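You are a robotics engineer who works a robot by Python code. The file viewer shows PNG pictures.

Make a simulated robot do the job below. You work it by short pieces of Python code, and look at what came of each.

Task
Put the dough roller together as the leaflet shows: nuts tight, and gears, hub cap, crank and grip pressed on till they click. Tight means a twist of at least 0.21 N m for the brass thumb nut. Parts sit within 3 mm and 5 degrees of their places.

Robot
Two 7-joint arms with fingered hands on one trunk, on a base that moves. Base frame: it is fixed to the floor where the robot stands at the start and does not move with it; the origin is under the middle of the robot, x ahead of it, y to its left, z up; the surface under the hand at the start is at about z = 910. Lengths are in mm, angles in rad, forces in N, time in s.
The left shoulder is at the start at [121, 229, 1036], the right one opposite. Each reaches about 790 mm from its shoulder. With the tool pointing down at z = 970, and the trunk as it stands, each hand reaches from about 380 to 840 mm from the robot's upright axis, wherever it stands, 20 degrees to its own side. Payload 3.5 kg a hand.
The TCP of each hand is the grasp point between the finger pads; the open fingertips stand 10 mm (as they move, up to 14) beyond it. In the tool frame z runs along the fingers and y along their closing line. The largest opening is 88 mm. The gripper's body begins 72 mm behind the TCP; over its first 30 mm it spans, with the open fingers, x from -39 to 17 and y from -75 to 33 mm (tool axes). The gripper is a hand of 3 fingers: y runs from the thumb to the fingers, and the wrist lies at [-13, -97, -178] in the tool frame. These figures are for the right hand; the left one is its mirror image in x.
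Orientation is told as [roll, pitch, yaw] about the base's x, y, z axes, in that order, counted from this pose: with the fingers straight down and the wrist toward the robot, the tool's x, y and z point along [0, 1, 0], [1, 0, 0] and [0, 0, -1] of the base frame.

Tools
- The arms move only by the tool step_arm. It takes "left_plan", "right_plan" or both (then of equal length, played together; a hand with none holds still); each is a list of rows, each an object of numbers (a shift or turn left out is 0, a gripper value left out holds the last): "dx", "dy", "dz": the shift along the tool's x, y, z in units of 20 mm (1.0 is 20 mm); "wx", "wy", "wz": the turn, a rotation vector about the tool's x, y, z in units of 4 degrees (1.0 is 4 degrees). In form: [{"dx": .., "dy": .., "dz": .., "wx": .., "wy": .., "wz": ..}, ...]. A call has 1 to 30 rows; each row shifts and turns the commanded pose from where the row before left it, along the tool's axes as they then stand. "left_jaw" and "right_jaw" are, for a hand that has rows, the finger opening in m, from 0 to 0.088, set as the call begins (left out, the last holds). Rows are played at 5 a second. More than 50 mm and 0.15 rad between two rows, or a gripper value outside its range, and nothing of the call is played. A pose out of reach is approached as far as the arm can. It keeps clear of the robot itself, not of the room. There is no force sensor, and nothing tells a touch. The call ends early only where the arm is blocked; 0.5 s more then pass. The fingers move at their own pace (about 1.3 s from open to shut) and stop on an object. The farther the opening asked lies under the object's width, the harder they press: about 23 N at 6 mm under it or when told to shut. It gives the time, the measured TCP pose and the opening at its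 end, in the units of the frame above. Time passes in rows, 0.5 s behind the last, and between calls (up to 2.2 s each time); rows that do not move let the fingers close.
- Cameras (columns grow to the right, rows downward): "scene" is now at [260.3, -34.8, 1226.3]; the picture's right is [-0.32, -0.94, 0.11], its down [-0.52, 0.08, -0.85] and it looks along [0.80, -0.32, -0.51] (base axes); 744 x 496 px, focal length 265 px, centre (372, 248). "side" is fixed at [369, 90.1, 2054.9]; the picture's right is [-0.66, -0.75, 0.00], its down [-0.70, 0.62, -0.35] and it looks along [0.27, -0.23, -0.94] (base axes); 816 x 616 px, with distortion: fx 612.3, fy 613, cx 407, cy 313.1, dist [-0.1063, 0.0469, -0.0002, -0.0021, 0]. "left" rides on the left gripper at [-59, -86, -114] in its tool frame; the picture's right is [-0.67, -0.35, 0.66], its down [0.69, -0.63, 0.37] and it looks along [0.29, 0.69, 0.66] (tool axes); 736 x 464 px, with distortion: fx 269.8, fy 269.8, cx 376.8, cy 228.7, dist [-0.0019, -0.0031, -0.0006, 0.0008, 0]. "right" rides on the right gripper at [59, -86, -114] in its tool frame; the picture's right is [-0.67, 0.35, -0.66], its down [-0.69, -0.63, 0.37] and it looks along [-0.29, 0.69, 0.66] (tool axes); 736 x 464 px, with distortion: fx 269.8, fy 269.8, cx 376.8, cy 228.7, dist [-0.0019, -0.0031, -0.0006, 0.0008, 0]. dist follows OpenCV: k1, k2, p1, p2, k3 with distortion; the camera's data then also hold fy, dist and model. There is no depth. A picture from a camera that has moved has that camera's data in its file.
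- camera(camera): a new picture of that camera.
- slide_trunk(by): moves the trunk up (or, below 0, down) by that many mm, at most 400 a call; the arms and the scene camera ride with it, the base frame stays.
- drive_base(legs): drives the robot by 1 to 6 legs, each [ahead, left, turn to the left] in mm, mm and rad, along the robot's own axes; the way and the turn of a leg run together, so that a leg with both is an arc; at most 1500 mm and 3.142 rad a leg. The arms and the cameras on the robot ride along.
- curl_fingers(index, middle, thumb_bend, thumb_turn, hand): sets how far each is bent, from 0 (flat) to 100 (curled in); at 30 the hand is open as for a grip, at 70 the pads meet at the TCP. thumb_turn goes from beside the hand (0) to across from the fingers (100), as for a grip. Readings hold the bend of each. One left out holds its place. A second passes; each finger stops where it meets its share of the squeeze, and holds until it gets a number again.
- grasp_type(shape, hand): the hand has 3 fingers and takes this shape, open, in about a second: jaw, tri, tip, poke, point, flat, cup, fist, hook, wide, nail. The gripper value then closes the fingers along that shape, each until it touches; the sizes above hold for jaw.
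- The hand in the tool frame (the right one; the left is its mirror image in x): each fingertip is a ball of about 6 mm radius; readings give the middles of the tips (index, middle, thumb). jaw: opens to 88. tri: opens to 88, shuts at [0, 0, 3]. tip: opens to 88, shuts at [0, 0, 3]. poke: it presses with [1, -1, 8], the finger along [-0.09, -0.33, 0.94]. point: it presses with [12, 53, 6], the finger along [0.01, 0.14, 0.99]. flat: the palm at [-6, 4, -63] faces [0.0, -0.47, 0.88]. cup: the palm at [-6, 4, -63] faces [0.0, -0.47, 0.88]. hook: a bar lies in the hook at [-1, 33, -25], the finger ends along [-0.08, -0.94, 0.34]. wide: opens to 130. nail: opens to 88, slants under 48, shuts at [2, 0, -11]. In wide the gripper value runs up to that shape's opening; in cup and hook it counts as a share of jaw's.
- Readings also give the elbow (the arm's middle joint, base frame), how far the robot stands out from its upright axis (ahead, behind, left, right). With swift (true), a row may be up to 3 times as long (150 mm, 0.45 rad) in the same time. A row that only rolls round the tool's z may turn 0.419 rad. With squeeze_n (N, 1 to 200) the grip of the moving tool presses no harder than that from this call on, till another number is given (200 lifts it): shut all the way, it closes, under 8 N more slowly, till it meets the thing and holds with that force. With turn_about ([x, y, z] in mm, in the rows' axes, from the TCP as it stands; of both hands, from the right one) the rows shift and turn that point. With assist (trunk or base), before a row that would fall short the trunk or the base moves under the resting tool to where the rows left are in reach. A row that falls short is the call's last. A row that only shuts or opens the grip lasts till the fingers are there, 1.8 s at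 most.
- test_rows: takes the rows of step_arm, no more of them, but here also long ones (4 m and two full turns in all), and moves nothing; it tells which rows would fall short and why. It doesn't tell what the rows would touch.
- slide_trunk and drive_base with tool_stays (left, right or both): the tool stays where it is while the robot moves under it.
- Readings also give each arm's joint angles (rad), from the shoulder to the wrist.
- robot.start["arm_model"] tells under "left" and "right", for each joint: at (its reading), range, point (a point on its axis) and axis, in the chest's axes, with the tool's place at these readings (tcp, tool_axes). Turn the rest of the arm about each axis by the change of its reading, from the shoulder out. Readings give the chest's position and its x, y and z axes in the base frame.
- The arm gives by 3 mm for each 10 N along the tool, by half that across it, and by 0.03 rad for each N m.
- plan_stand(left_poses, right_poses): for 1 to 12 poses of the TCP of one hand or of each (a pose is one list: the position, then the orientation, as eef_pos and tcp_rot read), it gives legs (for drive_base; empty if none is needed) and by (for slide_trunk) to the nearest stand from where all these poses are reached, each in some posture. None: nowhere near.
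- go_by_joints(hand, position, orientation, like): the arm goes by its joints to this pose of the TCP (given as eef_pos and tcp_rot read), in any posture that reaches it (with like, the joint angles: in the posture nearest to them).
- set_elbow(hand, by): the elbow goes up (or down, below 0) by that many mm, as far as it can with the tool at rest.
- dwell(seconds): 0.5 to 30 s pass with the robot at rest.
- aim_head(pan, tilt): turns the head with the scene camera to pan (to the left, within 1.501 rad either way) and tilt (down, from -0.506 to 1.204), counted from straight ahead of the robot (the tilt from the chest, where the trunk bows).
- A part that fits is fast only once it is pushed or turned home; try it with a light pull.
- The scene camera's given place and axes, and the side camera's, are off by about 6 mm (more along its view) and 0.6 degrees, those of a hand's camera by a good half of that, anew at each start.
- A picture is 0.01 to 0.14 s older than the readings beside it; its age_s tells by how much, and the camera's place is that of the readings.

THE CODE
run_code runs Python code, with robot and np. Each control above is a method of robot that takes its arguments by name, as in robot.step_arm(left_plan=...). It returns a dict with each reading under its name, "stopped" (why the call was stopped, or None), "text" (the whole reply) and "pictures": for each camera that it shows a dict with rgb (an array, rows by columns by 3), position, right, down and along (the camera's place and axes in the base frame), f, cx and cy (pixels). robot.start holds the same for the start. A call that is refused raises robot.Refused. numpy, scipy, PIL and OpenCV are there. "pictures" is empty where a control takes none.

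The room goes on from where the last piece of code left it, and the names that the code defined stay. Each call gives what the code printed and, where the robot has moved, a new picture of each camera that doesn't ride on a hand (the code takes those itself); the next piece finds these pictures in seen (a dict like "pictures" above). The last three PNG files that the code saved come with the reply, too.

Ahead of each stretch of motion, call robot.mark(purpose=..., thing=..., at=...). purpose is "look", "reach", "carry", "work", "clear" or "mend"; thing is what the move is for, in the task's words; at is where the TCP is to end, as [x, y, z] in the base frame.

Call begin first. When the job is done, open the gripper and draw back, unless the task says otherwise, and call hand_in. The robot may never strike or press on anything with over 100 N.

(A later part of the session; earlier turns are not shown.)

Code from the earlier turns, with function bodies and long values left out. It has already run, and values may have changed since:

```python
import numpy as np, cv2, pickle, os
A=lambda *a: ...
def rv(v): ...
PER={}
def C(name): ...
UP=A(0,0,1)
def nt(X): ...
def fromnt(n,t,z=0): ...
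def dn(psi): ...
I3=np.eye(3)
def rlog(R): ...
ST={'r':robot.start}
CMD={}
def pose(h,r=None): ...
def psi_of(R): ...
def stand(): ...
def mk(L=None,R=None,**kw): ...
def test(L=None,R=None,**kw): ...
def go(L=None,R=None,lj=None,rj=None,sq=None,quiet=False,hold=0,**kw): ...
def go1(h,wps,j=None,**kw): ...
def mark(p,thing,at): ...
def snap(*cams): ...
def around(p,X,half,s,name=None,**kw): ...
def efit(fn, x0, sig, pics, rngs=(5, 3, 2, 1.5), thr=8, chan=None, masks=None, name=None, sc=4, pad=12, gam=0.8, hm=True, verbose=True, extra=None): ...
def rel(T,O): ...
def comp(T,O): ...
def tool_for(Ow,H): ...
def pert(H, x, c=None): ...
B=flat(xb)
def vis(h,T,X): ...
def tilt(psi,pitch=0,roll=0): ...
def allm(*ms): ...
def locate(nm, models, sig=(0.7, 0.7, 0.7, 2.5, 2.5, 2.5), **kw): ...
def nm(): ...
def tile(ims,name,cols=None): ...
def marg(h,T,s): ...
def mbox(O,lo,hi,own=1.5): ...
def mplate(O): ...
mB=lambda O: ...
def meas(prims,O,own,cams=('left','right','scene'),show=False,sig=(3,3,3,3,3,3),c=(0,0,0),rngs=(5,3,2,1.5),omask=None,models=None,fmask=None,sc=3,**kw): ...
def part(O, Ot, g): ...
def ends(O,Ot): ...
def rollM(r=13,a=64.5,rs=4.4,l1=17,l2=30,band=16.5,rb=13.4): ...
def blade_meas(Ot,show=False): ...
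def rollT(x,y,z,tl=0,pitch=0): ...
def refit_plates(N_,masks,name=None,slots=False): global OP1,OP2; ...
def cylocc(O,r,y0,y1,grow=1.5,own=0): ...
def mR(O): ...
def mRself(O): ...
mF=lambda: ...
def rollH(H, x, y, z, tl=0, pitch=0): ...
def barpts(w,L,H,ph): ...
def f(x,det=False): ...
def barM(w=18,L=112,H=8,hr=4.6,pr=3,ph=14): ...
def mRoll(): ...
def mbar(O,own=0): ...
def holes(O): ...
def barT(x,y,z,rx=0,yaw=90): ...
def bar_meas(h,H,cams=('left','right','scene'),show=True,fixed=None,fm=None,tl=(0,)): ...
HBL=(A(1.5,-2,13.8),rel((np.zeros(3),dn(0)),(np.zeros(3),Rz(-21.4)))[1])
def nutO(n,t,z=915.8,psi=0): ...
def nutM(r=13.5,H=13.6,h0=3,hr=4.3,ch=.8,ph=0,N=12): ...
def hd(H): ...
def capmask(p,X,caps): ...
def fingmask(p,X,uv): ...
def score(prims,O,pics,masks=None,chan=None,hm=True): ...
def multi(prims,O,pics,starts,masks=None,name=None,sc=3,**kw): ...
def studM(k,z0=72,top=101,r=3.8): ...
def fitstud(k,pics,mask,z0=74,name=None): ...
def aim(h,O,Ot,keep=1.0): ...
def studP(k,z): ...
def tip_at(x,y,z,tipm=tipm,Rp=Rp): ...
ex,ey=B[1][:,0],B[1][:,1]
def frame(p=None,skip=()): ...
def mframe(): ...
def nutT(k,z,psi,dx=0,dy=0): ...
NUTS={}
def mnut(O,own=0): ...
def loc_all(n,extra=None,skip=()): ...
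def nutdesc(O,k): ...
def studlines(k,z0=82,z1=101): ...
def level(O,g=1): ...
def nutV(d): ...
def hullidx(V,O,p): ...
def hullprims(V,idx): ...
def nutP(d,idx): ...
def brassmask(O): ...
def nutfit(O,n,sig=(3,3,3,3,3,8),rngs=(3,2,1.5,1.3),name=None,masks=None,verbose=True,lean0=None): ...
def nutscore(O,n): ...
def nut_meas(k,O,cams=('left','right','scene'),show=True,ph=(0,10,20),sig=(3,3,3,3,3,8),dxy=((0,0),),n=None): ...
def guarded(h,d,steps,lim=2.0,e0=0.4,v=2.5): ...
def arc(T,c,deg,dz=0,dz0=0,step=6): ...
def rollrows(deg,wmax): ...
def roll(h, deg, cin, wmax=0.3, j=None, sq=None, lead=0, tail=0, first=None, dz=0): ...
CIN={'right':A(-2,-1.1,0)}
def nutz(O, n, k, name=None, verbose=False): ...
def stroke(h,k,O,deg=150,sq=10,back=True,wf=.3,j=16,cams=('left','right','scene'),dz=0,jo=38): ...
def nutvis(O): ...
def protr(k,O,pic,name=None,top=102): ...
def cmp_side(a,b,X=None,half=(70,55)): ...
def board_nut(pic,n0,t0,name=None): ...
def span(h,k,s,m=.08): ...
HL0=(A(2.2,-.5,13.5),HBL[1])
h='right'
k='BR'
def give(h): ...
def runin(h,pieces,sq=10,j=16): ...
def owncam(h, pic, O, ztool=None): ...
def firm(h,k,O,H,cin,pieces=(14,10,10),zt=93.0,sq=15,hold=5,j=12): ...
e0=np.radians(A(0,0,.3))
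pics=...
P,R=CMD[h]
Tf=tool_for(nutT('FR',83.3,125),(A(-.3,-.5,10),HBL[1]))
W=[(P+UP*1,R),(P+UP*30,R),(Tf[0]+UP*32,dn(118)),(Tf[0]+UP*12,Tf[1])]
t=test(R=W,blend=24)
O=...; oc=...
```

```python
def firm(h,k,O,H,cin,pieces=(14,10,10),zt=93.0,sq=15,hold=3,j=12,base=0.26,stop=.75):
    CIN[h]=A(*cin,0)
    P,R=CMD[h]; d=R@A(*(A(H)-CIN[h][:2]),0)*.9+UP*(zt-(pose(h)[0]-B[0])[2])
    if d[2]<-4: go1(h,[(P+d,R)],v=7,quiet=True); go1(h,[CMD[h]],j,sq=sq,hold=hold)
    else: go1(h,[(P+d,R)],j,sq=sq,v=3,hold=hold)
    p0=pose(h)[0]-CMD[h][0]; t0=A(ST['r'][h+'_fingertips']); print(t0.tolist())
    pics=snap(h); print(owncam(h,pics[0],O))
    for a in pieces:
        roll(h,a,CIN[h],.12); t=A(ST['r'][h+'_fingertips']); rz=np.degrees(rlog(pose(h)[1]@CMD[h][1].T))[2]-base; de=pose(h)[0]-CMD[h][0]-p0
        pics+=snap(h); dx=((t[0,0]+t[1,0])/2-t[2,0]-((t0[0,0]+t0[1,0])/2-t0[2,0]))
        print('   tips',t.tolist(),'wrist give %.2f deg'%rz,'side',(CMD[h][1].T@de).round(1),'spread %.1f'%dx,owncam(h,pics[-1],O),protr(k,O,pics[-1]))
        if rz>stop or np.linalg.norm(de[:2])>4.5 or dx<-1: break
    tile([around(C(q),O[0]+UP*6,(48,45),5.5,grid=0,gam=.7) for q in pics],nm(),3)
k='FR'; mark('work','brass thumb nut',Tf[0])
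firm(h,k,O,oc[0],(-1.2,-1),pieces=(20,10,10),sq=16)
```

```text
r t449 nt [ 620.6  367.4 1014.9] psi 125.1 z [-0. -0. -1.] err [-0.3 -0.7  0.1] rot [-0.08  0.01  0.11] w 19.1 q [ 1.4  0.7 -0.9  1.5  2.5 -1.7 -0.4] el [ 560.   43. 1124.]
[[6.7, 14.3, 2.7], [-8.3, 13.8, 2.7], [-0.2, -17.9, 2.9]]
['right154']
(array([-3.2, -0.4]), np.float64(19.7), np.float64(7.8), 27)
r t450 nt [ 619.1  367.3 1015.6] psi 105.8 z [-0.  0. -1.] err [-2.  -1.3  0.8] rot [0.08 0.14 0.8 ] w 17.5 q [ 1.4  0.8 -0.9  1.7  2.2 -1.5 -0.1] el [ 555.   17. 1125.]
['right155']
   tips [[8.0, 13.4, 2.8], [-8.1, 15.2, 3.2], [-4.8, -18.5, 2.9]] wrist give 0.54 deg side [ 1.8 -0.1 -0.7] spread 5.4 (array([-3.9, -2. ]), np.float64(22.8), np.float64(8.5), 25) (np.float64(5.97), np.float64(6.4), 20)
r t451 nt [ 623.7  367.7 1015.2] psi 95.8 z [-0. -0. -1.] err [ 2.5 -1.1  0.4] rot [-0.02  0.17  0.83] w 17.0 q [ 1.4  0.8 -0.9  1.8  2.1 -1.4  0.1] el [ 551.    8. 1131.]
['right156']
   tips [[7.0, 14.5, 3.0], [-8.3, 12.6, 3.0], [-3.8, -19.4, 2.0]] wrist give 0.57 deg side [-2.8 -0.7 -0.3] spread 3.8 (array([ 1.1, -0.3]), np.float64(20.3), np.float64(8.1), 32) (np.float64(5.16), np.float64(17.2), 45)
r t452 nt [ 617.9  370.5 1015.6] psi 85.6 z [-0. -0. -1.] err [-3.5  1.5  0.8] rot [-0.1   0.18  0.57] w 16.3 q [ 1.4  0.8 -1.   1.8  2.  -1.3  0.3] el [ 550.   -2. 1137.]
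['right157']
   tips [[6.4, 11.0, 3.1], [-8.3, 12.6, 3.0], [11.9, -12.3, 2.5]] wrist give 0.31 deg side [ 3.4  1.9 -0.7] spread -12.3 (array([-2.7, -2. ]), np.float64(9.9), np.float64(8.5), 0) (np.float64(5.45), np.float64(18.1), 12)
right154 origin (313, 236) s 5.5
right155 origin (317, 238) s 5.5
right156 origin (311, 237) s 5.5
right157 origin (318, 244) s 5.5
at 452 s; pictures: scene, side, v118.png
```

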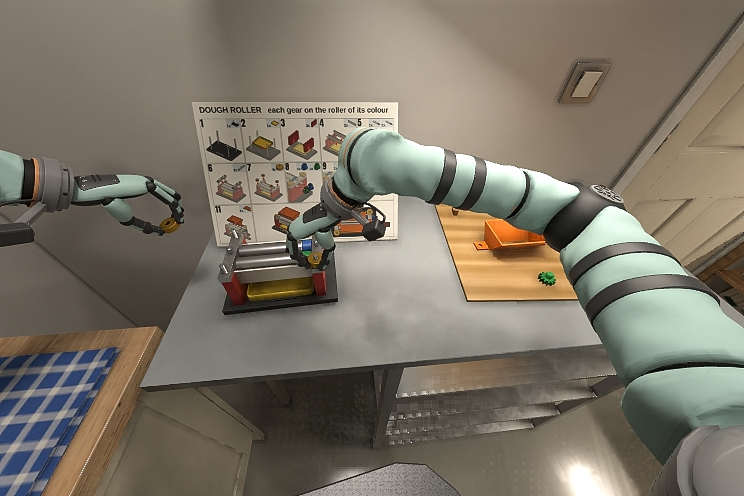

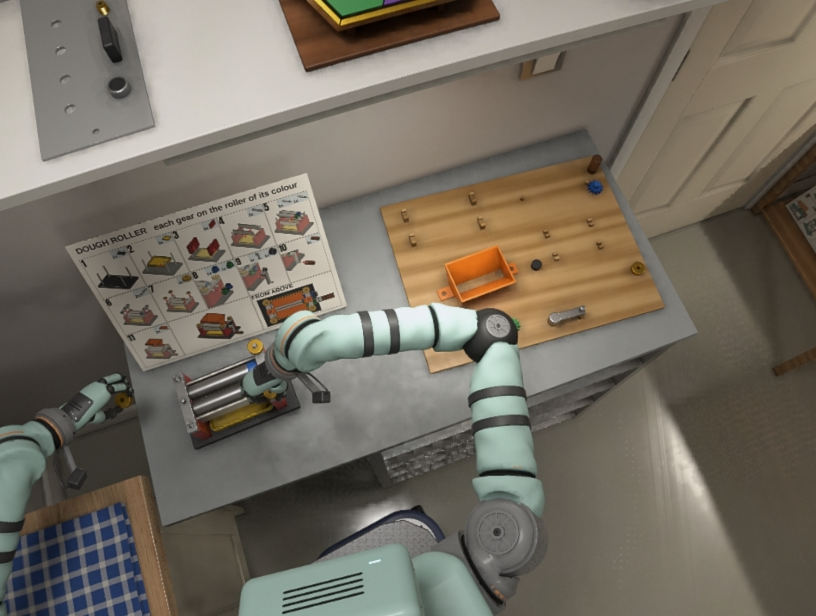

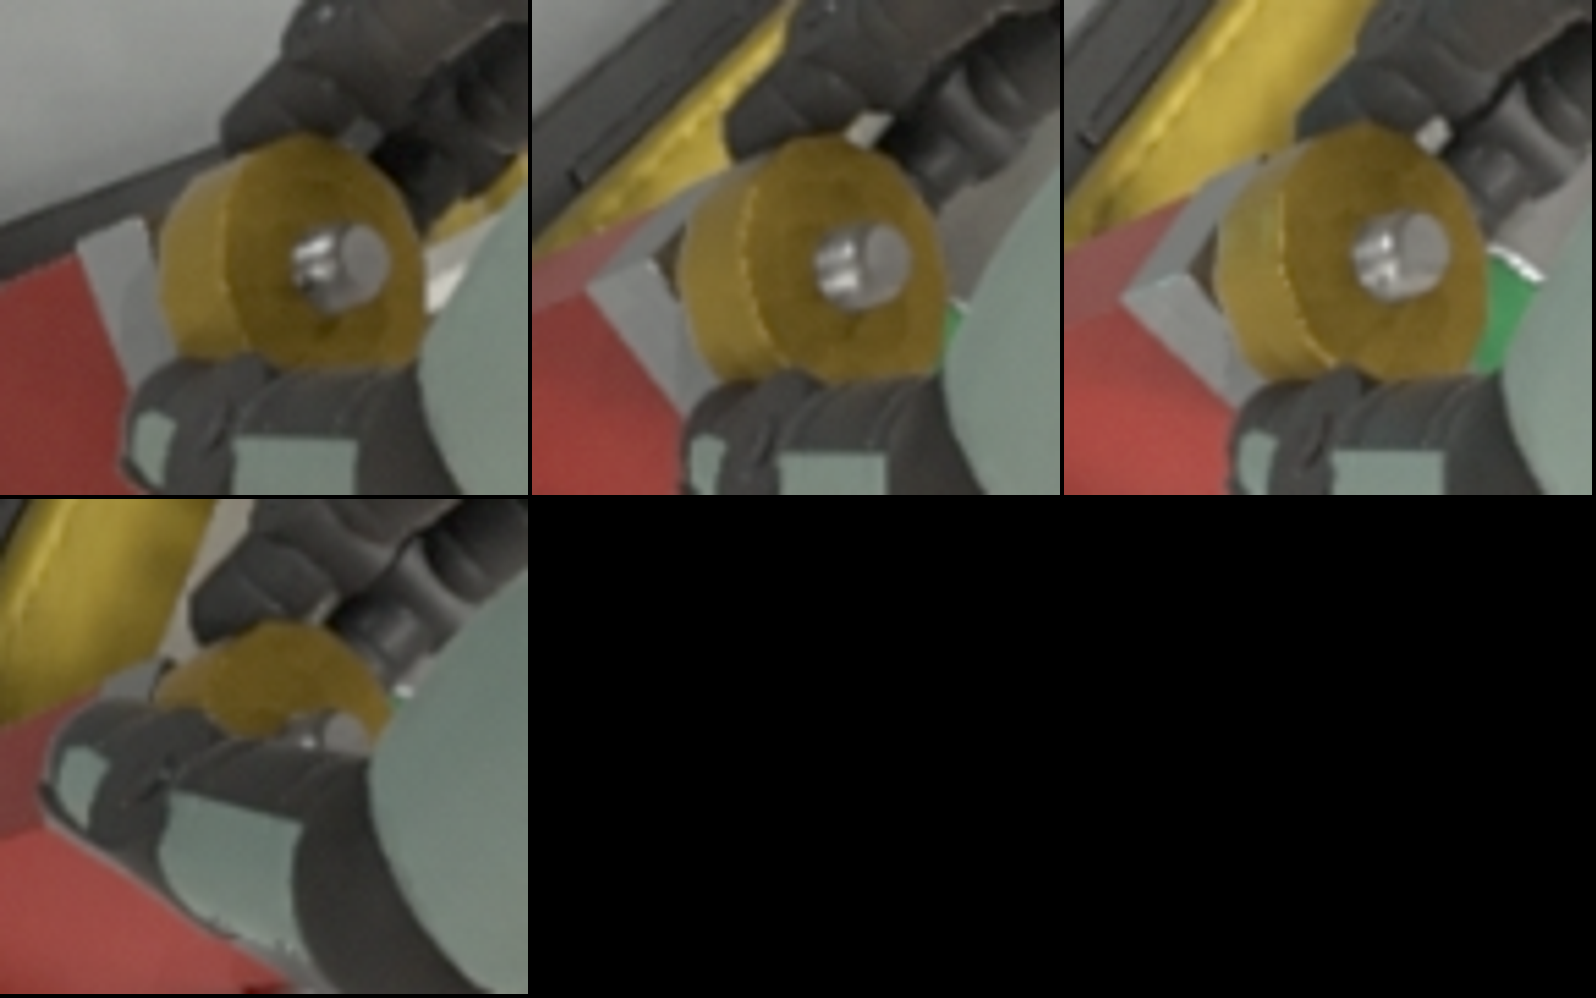

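```python
P,R=CMD['right']
VR=(fromnt(650,285,1062),tilt(58,12)); vis('right',VR,[studP('BL',100),studP('FL',100)])
print(span('left','BL',stand()))
Th=tool_for(nutT('BL',108,72),HL0); print(nt(Th[0]),marg('left',Th,stand()))
mark('clear','brass thumb nut',VR[0])
go(R=[(P,R)],rj=44,hold=1,quiet=True)
Rw=[(P+UP*40,R),VR]; Lw=[(fromnt(695,560,1062),dn(10)),(Th[0]+UP*12,dn(66)),Th]
PLn=mk(Lw,Rw,v=25,w=.13)
for a,b in zip(PLn['left'],PLn['right']): print(nt(a[0]).round(),round(psi_of(a[1])),nt(b[0]).round())
t=test(L=Lw,R=Rw,v=25,w=.13)
```

```text
right cam [ 541.  229. 1157.] px [[344.0, 123.0], [279.0, 77.0]] d [361. 327.]
[-110, 70]
[ 703.01  522.91 1045.19] 0.17
[ 677.  601. 1066.] -46 [ 621.  369. 1017.]
[ 679.  598. 1066.] -41 [ 621.  369. 1023.]
[ 681.  593. 1065.] -34 [ 621.  369. 1030.]
[ 683.  588. 1065.] -27 [ 621.  369. 1038.]
[ 685.  582. 1064.] -20 [ 622.  368. 1046.]
[ 688.  577. 1064.] -13 [ 623.  364. 1052.]
[ 690.  572. 1063.] -6 [ 625.  358. 1056.]
[ 692.  567. 1063.] 1 [ 627.  351. 1056.]
[ 694.  562. 1062.] 8 [ 630.  344. 1057.]
[ 696.  557. 1062.] 15 [ 632.  338. 1057.]
[ 697.  552. 1061.] 22 [ 634.  331. 1058.]
[ 698.  547. 1060.] 29 [ 636.  325. 1059.]
[ 699.  543. 1060.] 36 [ 639.  318. 1059.]
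[ 700.  538. 1059.] 43 [ 641.  311. 1060.]
[ 701.  533. 1059.] 51 [ 643.  305. 1060.]
[ 702.  528. 1058.] 58 [ 645.  298. 1061.]
[ 703.  524. 1057.] 65 [ 648.  292. 1061.]
[ 703.  523. 1050.] 70 [ 649.  287. 1062.]
[ 703.  523. 1045.] 72 [ 650.  285. 1062.]
test 19 rows: every row is in reach
left fingertips at the last pose, as now bent (base frame): [[859.0, 237.0, 1042.0], [847.0, 247.0, 1042.0], [836.0, 217.0, 1043.0]]
right fingertips at the last pose, as now bent (base frame): [[728.0, 50.0, 1066.0], [736.0, 39.0, 1066.0], [687.0, 12.0, 1054.0]]
at 454 s; pictures: scene, side
```

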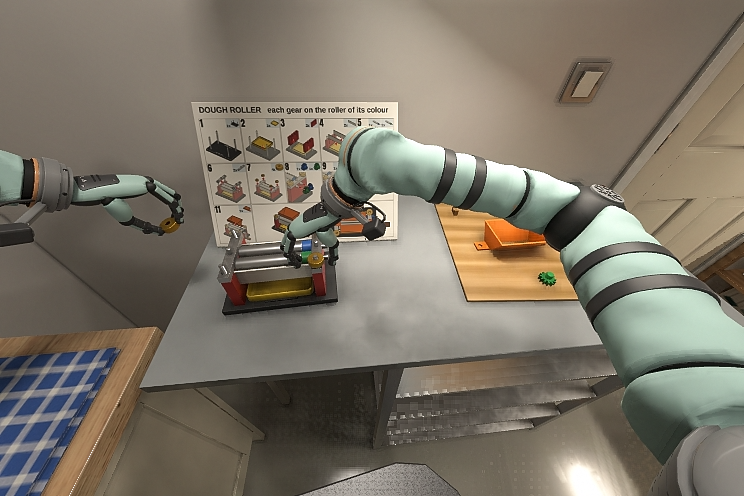

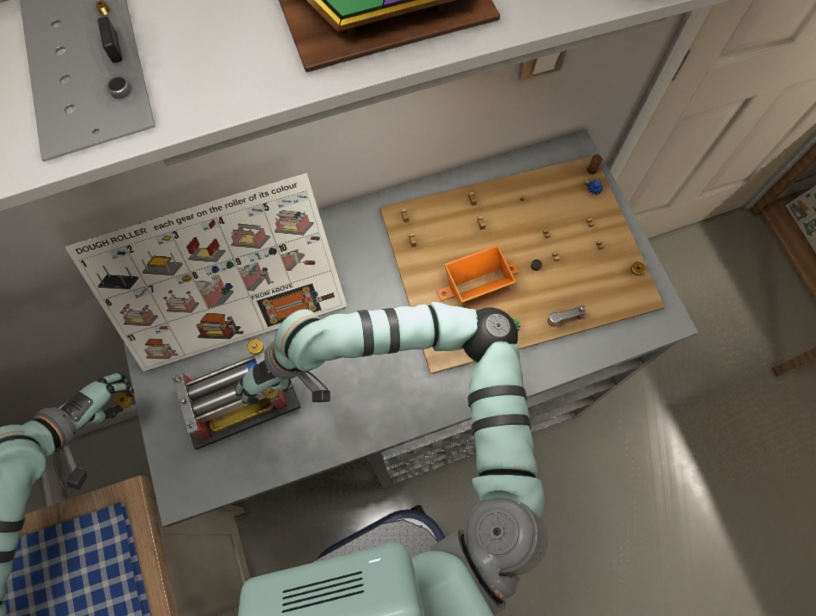

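```python
mark('carry','brass thumb nut',Th[0])
go(L=Lw,R=Rw,v=25,w=.13,hold=1)
h='left'; k='BL'
O,n=nut_meas(k,comp(pose(h),HL0),dxy=((0,0),(2,0),(0,2),(0,-2),(-2,0))); print(hd(rel(pose(h),O)))
```

```text
l t459 nt [ 704.   523.7 1044. ] psi 71.8 z [-0.  0. -1.] err [ 1.   0.8 -1.2] rot [ 0.25  0.04 -0.18] w 18.6 q [ 2.1  0.7 -1.8  1.4  2.2 -2.1  2.9] el [ 461.  635. 1288.]
r t459 nt [ 651.3  284.2 1062.3] psi 58.2 z [ 0.11  0.18 -0.98] err [ 1.3 -0.8  0.3] rot [0.18 0.02 0.21] w 45.0 q [ 1.3  1.2 -0.8  2.1  1.7 -1.1  0.7] el [ 498. -100. 1160.]
['left158', 'right158', 'scene158']
  per [[-0.2, -0.0, 0.5, -0.9, -4.7, 0.9], [-1.7, 0.3, 0.2, 2.4, 3.7, -3.7], [-0.9, 0.1, 0.9, 2.0, 1.1, -0.6]]
  scores [68. 69. 69. 40. 67. 68. 67. 68. 36. 64. 70. 69. 69. 41. 66.]
fit [-0.04  0.    0.03  0.33  0.45  0.15] sd [0.25 0.08 0.24 0.93 0.8  2.02]  left158 55/59 0.31 right158 5/18 0.29 scene158 28/33 0.34
nut off [0.09 0.46] z 107.9 lean x,y [2.3 3.4] phase 29.1
[ 2.9 -1.1 12.4] [  4.    1.5 -17.2]
at 459 s; pictures: scene, side, v119.png
```

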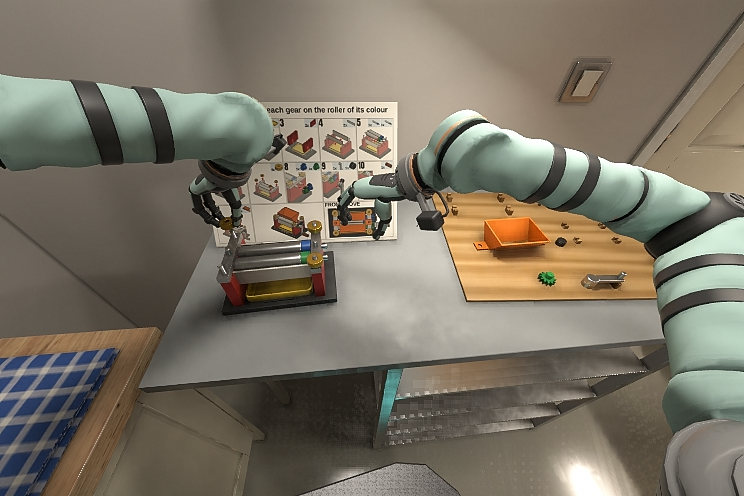

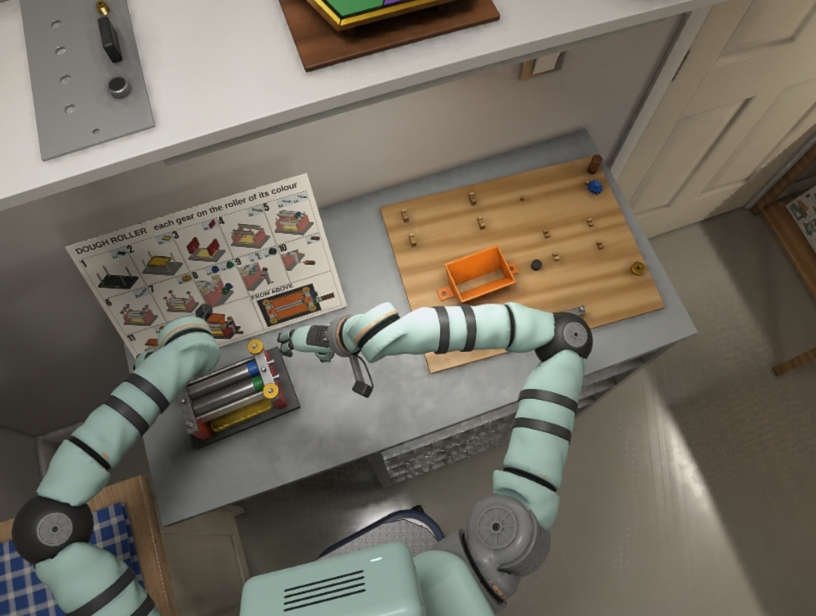

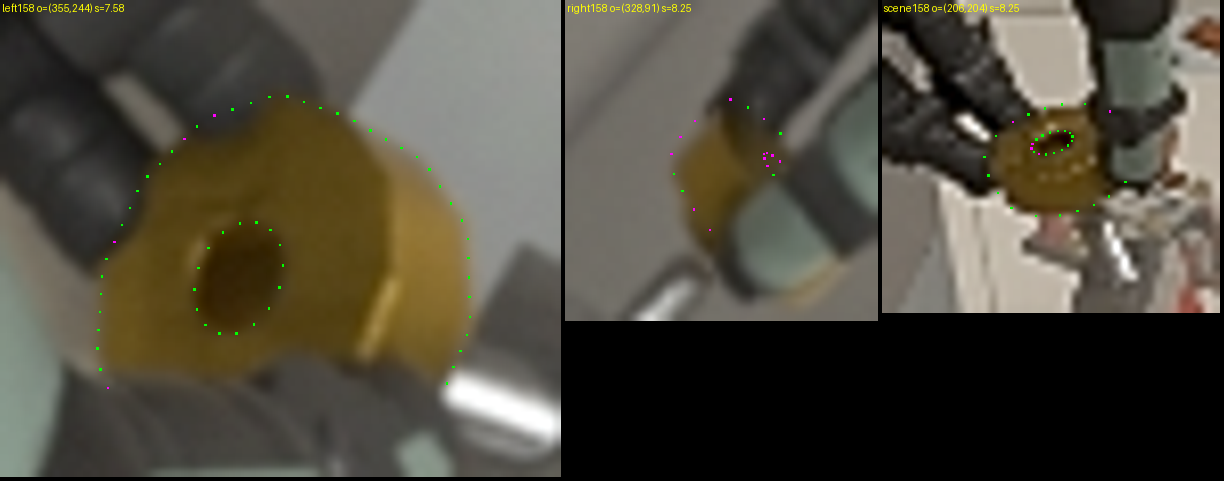

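```python
print(ST['r']['left_fingertips'])
O0=comp(pose(h),HL0); res=[]
for dz in(0,-2,-4):
  for ry in(-8,0,8):
    for a in(0,15):
        o=nutfit(comp(O0,pert((np.zeros(3),I3),A(0,0,dz,0,ry,a),A(0,0,8))),n,(4,4,4,8,8,10),verbose=False); res.append((nutscore(o,n),o))
res.sort(key=lambda r:-r[0])
for s_,o in res[:6]: print(round(s_),nutdesc(o,k),hd(rel(pose(h),o)))
O=nutfit(res[0][1],n,(4,4,4,8,8,10),rngs=(1.3,),name=nm())
X=studP(k,108)
tile([around(C(n[1]),X,(24,24),14,grid=0,gam=.7,lines=studlines(k)),around(C(n[2]),X,(22,22),14,grid=0,gam=.7,lines=studlines(k)),around(C(n[0]),X,(60,50),7,grid=0,gam=.7,lines=studlines(k))],nm(),2)
```

```text
[[-5.4, 13.8, 2.5], [9.2, 13.7, 3.4], [-0.6, -16.1, 1.7]]
70 nut off [-0.03  0.51] z 107.7 lean x,y [2.8 3.9] phase 6.5 [ 3.1 -1.1 12.6] [4.9 0.8 5.3]
69 nut off [0.22 0.61] z 107.8 lean x,y [1.7 2.9] phase 26.3 [ 2.9 -0.9 12.5] [  3.4   0.8 -14.5]
69 nut off [0.14 0.39] z 107.9 lean x,y [2.1 3.7] phase 27.1 [ 2.9 -1.2 12.4] [  4.3   1.1 -15.2]
69 nut off [0.12 0.6 ] z 107.8 lean x,y [2.3 3. ] phase 0.5 [ 2.9 -1.  12.5] [ 4.   0.5 11.3]
68 nut off [-0.09 -0.01] z 108.0 lean x,y [3.2 5.1] phase 10.1 [ 2.9 -1.6 12.3] [6.1 1.  1.8]
68 nut off [0.18 0.5 ] z 107.8 lean x,y [1.9 3.3] phase 26.6 [ 2.9 -1.  12.5] [  3.9   1.  -14.7]
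fit [-0.1  -0.04  0.06  0.    0.69 -1.21] sd [0.23 0.14 0.24 0.81 0.84 2.17]  left158 51/58 0.26 right158 8/17 0.41 scene158 29/35 0.37
right158 origin (323, 95) s 14
scene158 origin (207, 204) s 14
left158 origin (340, 237) s 7
at 459 s; pictures: v120.png, v121.png
```

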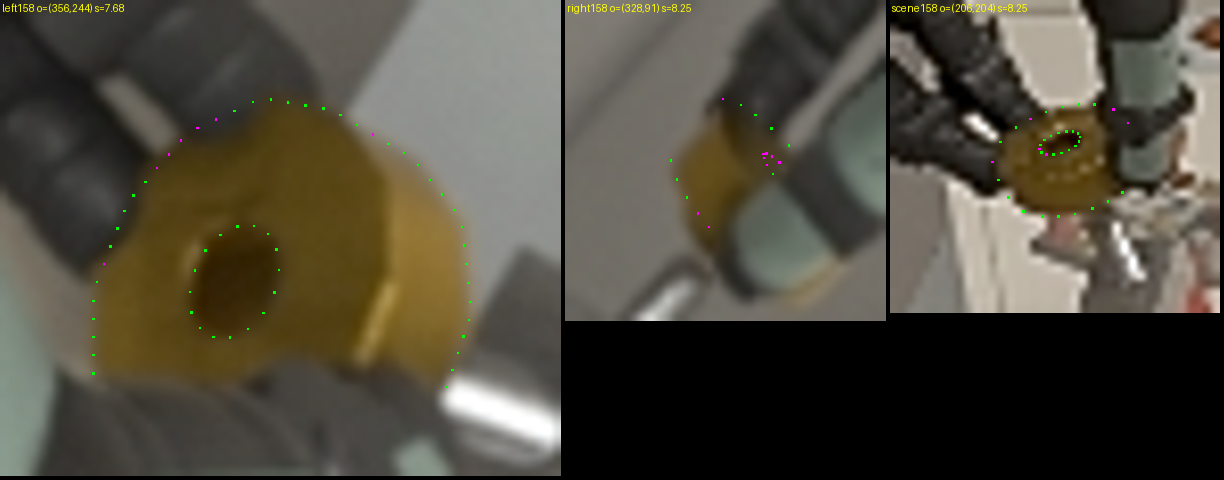

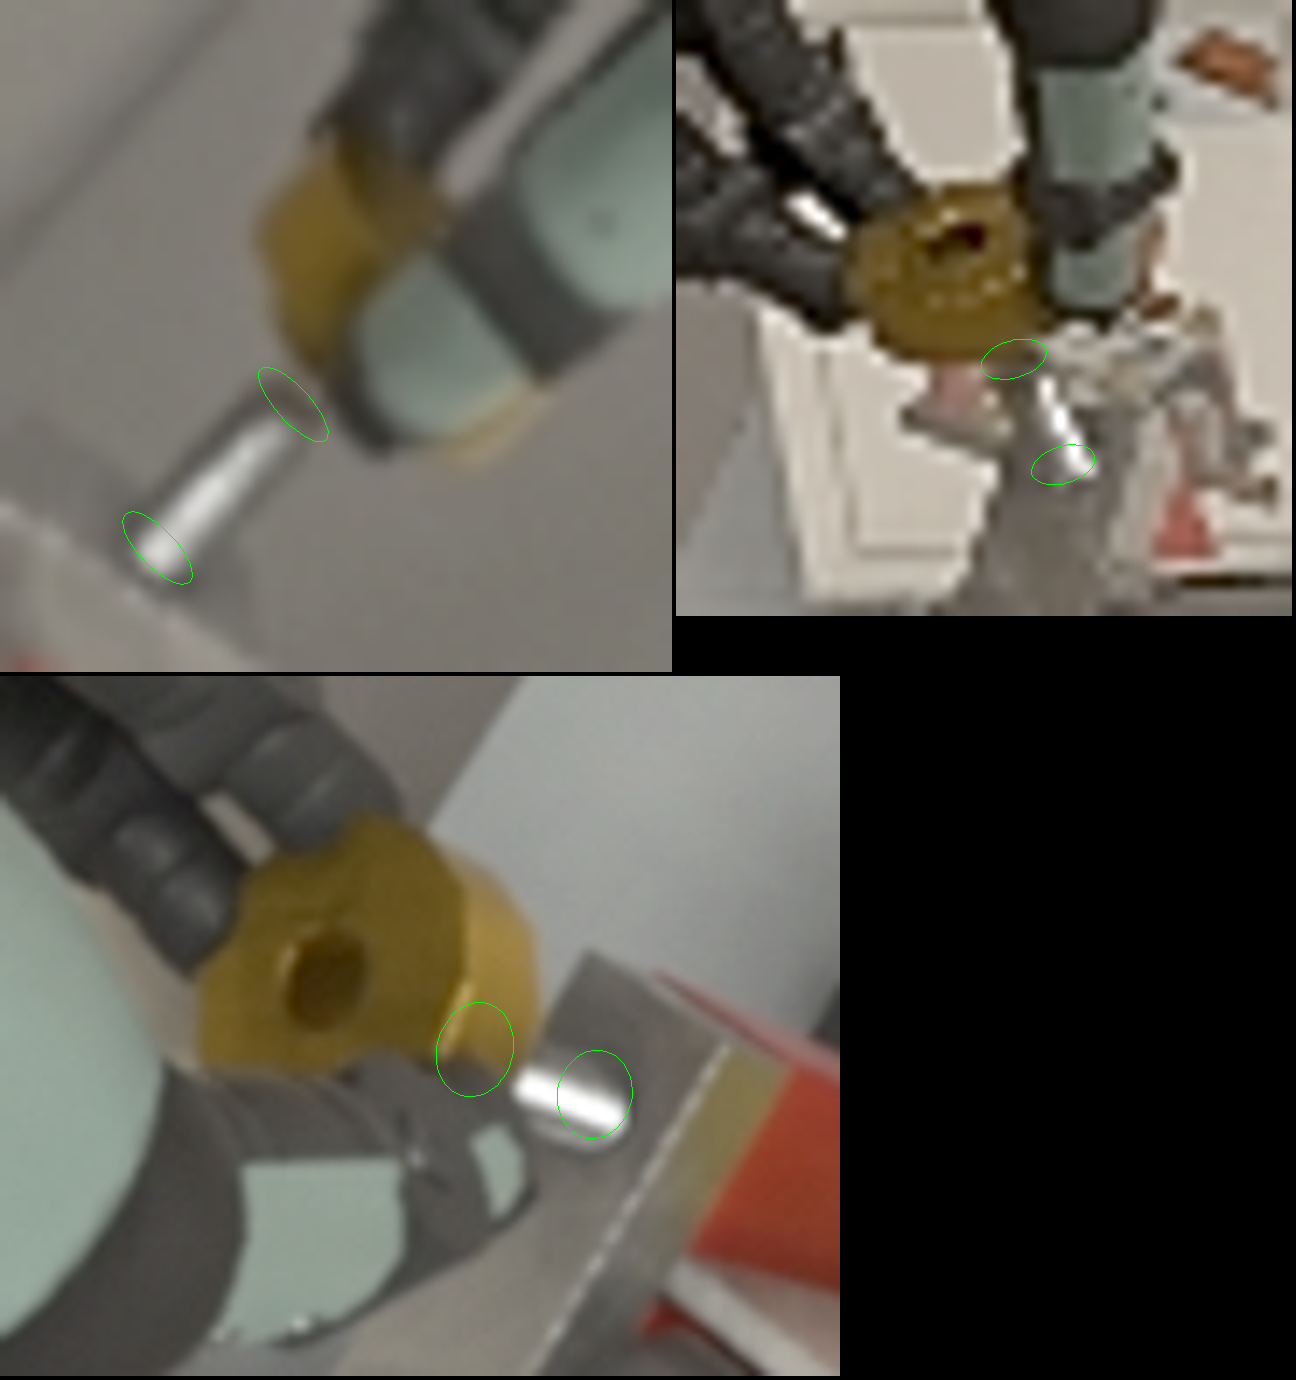

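```python
mk_=allm(mframe(),mRoll(),*[mnut(o) for o in NUTS.values()],mnut(O))
locate(n[0],lambda p:frame(skip=list(NUTS)),masks=mk_,rngs=(7,4,2.5,1.5),sig=(1.5,1.5,1.5,5,5,5),name=nm(),sc=6)
```

```text
fit [-0.09  2.13 -1.57 -5.36 -5.73  0.62] sd [0.36 0.47 0.38 3.16 1.55 1.65]  left158 155/336 0.30
at 459 s; pictures: v122.png
```

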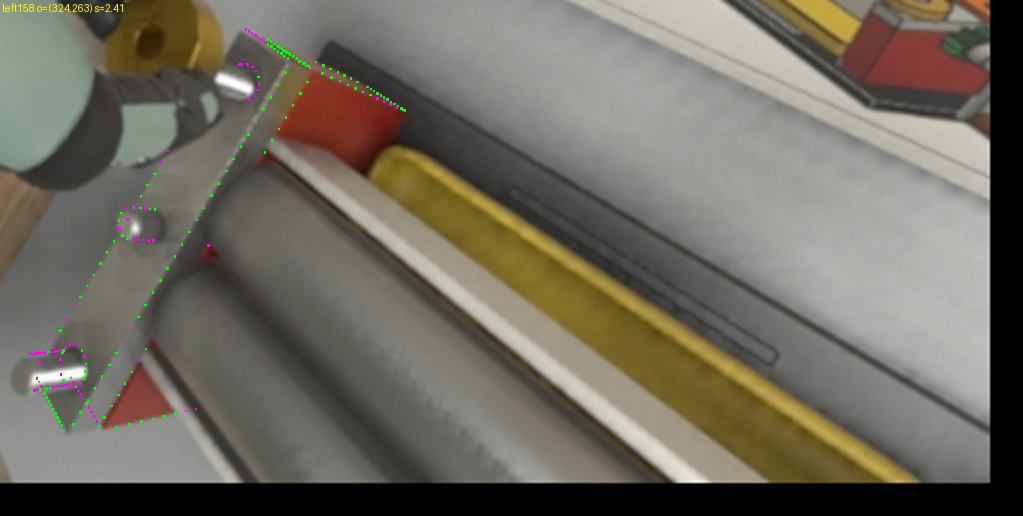

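```python
def locate2(pic,models,masks,starts,sig=(1,1,1,3,3,3),name=None,rngs=(2.5,1.5,1.2)):
    PER[pic]=np.zeros(6); p=C(pic); c=p['position']; ms=models(p) if callable(models) else models
    def fn(x,p):
        dR=rv(-x[3:]/1000); return [(pr,c+dR@(P-c-x[:3]),dR@R) for pr,P,R in ms]
    res=[]
    for s0 in starts:
        x=efit(fn,np.r_[s0,0,0,0],np.full(6,50.),[p],rngs=rngs,thr=5,masks=masks,verbose=False,extra=lambda y:y/A(sig))
        PER[pic]=x.copy(); sc_=sum(score(pr,(P,R),[pic],masks) for pr,P,R in ms); PER[pic]=np.zeros(6); res.append((sc_,x))
    res.sort(key=lambda r:-r[0]); x=res[0][1]
    if name: efit(fn,x,sig,[p],rngs=(1.2,),thr=5,masks=masks,name=name,sc=6); print([round(r[0]) for r in res])
    PER[pic]=x.copy(); return x
ST5=[A(0,0,0),ex*2,-ex*2,ey*2,-ey*2]
print(locate2(n[0],lambda p:frame(skip=list(NUTS)),mk_,ST5+[-ex*3.5,ex*3.5,(ex+ey)*2,(ex-ey)*2,(ey-ex)*2,-(ex+ey)*2],name=nm()))
```

```text
fit [ 2.33  1.58 -1.71 -4.61  5.5  -0.01] sd [0.32 0.35 0.3  2.26 1.35 1.43]  left158 165/334 0.29
[135, 128, 126, 120, 115, 108, 93, 80, 72, 71, 58]
[ 1.87  1.17 -1.82 -2.25  3.47 -1.35]
at 459 s; pictures: v123.png
```

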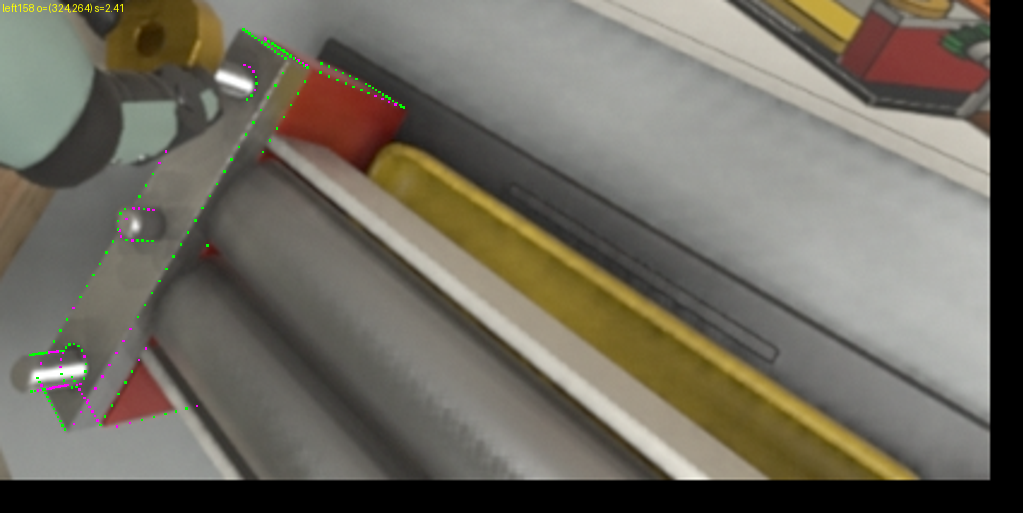

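```python
def loc_all(n,extra=None,skip=()):
    for q in n:
        if q.startswith('side'): continue
        ms=allm(mframe(),mRoll(),*[mnut(o) for o in NUTS.values()],*([extra] if extra else []))
        md=lambda p:frame(skip=list(skip)+list(NUTS))
        if q.startswith('scene'): locate(q,md,masks=ms,rngs=(4,2.5,1.5),verbose=False)
        else: locate2(q,md,ms,ST5)
    print('  per',[PER[q].round(1).tolist() for q in n])
O,_=nut_meas(k,O,n=n,ph=(0,10,20),sig=(3,3,3,5,5,10),dxy=((0,0),(1,1),(-1,1),(1,-1)))
print(hd(rel(pose(h),O)))
tile([around(C(n[0]),X,(60,50),7,grid=0,gam=.7,lines=studlines(k))],nm(),2)
```

```text
scores [65. 64. 66. 65. 66. 68. 66. 66. 68. 69. 67. 68.]
fit [-0.03 -0.03 -0.06  0.08  1.24 -1.22] sd [0.22 0.09 0.2  0.94 0.8  2.1 ]  left158 48/58 0.33 right158 10/19 0.30 scene158 27/33 0.28
nut off [1.21 0.17] z 107.0 lean x,y [3.  5.3] phase 24.4
[ 1.8 -1.  13.3] [  6.1   1.5 -12.4]
left158 origin (338, 238) s 7
at 459 s; pictures: v124.png, v125.png
```

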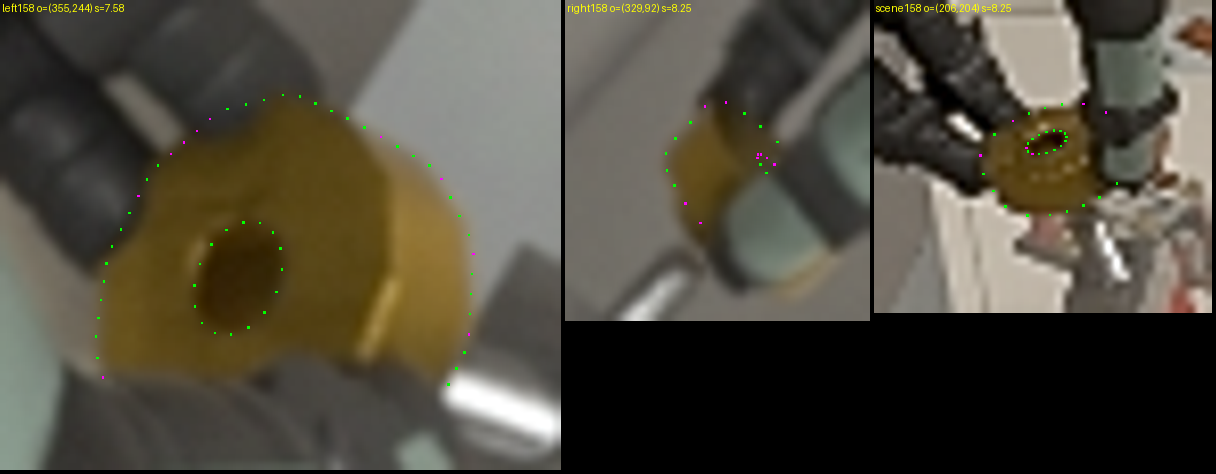

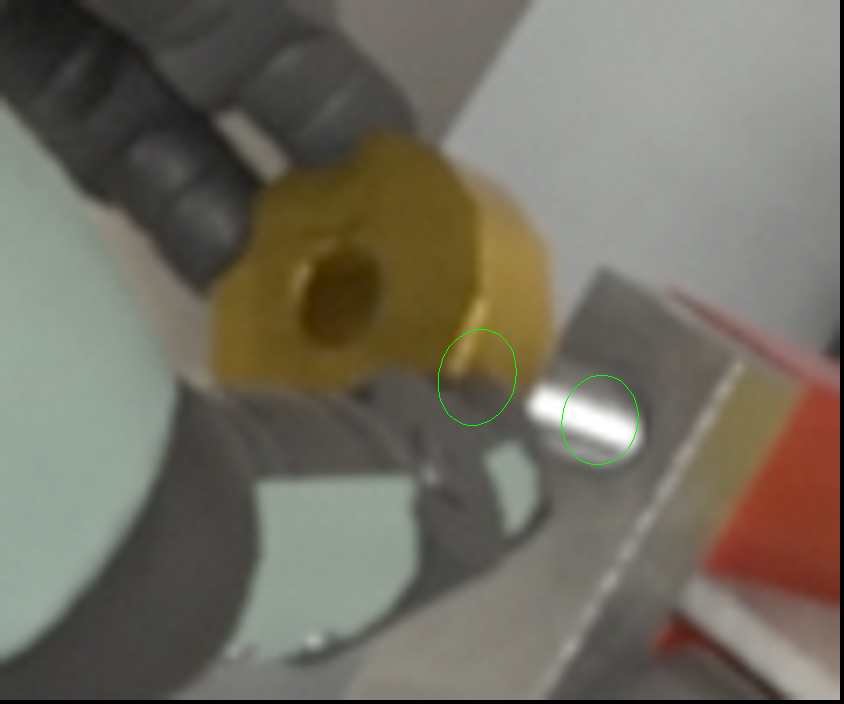

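```python
HL=rel(pose(h),O)
Ot=(studP(k,103.5),level(O,.75))
T=aim(h,O,Ot,.7); print(nt(T[0]-CMD[h][0]))
go(L=[T],v=2,w=.03,hold=1)
O,n=nut_meas(k,comp(pose(h),HL),ph=(0,10,20),sig=(3,3,3,4,4,10)); print(hd(rel(pose(h),O)))
tile([around(C(n[1]),X,(24,24),12,grid=0,gam=.7,lines=studlines(k)),around(C(n[2]),X,(22,22),12,grid=0,gam=.7,lines=studlines(k)),around(C(n[0]),X,(50,45),6,grid=0,gam=.7,lines=studlines(k))],nm(),3)
```

```text
[-1.39 -0.95 -3.76]
l t460 nt [ 703.   521.9 1039.8] psi 71.8 z [ 0.03  0.07 -1.  ] err [ 1.4 -0.1 -1.6] rot [ 0.09  0.15 -0.19] w 18.6 q [ 2.1  0.7 -1.8  1.5  2.2 -2.1  2.9] el [ 464.  628. 1290.]
['left159', 'right159', 'scene159']
  per [[0.2, 2.1, 0.7, 1.8, -5.4, 2.6], [-1.6, 0.9, 0.6, 0.3, 3.6, -4.6], [-0.8, 0.1, 0.8, 1.9, 0.9, -0.2]]
  scores [70. 73. 70.]
fit [ 0.12  0.01 -0.08 -0.43 -0.39 -0.83] sd [0.24 0.09 0.24 0.99 0.76 2.17]  left159 52/59 0.27 right159 8/18 0.41 scene159 30/34 0.34
nut off [-0.42  0.01] z 103.9 lean x,y [-1.1 -1.6] phase 0.9
[ 3.  -0.7 12.1] [  2.6   0.5 -19. ]
right159 origin (323, 95) s 12
scene159 origin (207, 204) s 12
left159 origin (345, 238) s 6
at 461 s; pictures: scene, side, v126.png, v127.png
```

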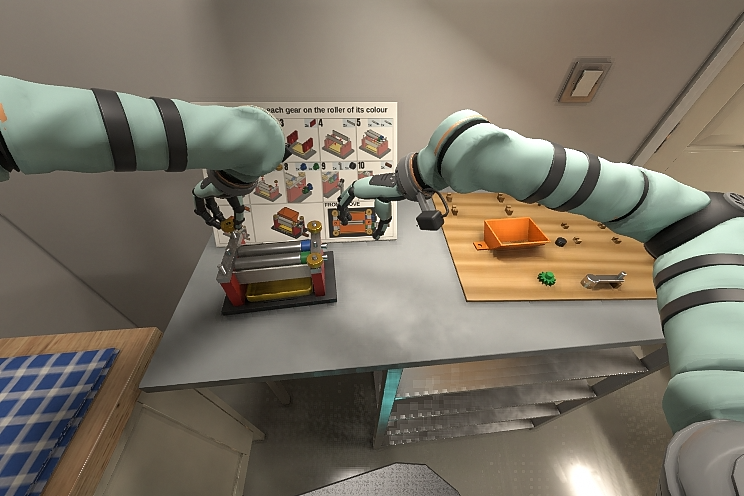

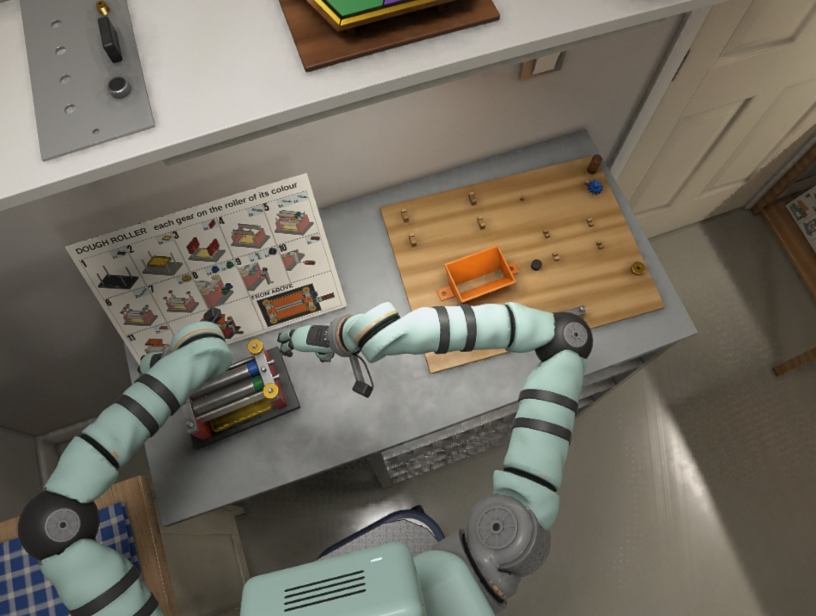

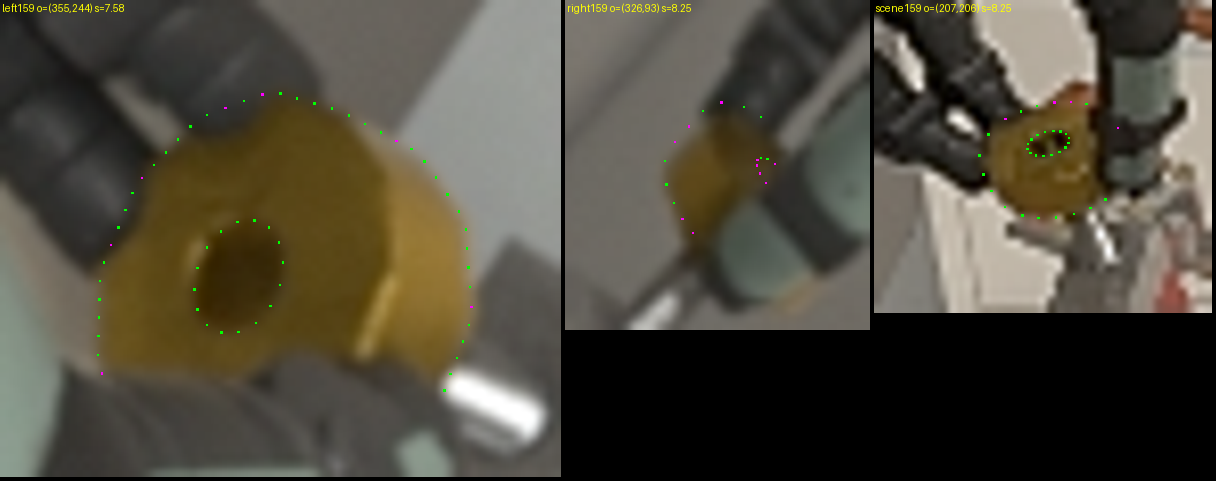

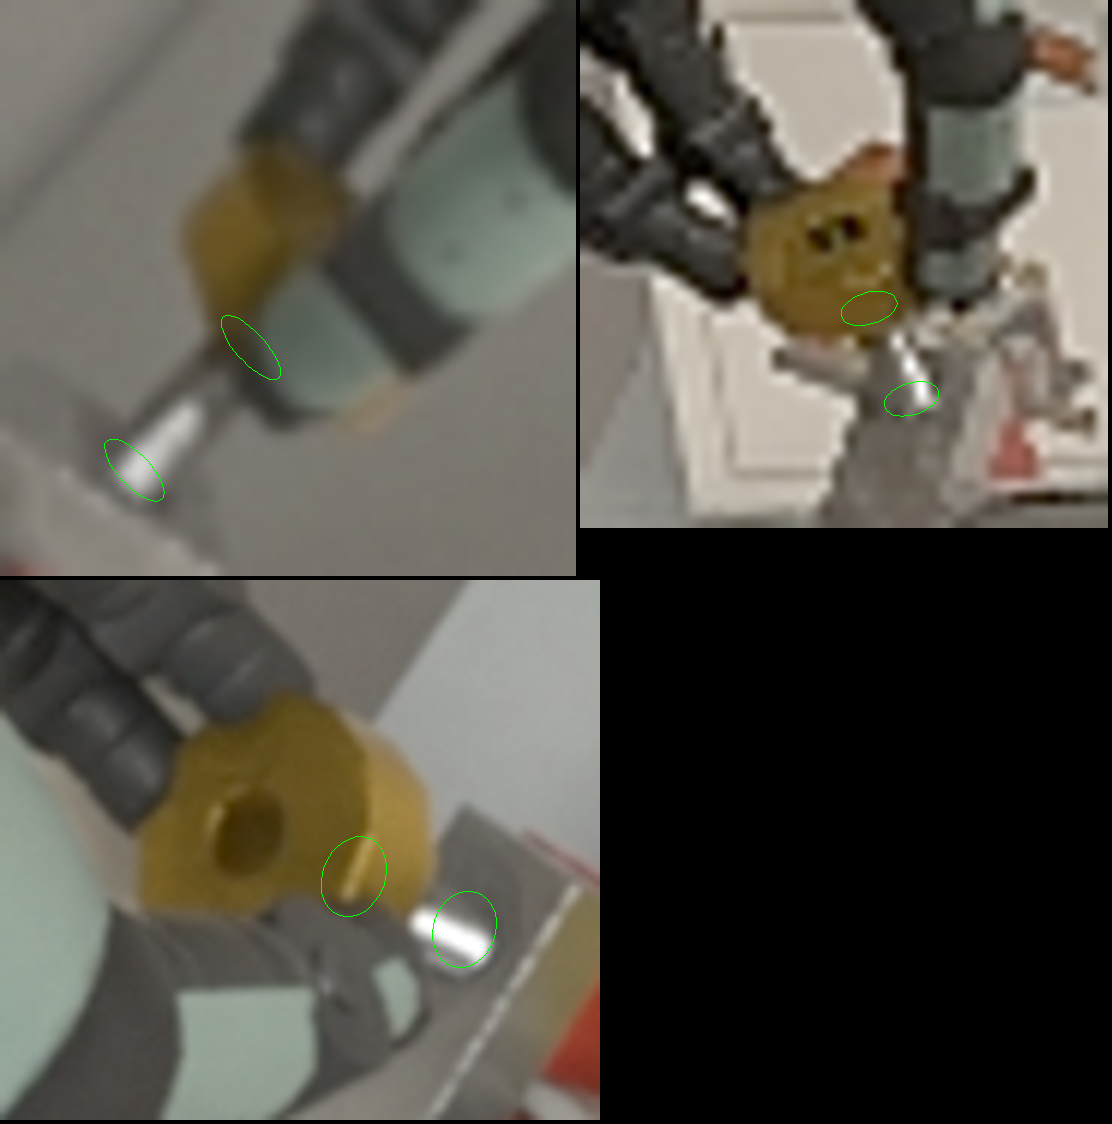

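```python
HL=rel(pose(h),O)
P,R=CMD[h]
c=guarded(h,-UP*6-ex*.2,1,lim=1.5,e0=-1.0,v=2)
O,n=nut_meas(k,comp(pose(h),HL),ph=(0,),sig=(3,3,3,4,4,10)); print(c,hd(rel(pose(h),O)))
```

```text
step 0 nt [ 700.9  522.2 1034.3] err [-0.5  0.3 -1.1] w 18.6
['left160', 'right160', 'scene160']
  per [[1.0, 2.5, -0.5, 0.5, -3.0, 2.7], [-1.8, 0.8, 0.7, 0.5, 3.4, -4.6], [-0.5, 0.1, 0.9, 1.8, 1.5, -0.1]]
  scores [63.]
fit [-0.07  0.01  0.01  0.62  0.64  1.81] sd [0.27 0.09 0.25 1.13 0.86 2.38]  left160 42/58 0.31 right160 9/19 0.28 scene160 27/31 0.26
nut off [-1.61 -1.17] z 98.4 lean x,y [1.5 2. ] phase 2.6
False [ 1.6 -1.8 12.1] [  6.5   2.5 -20.6]
at 462 s; pictures: scene, side, v128.png
```

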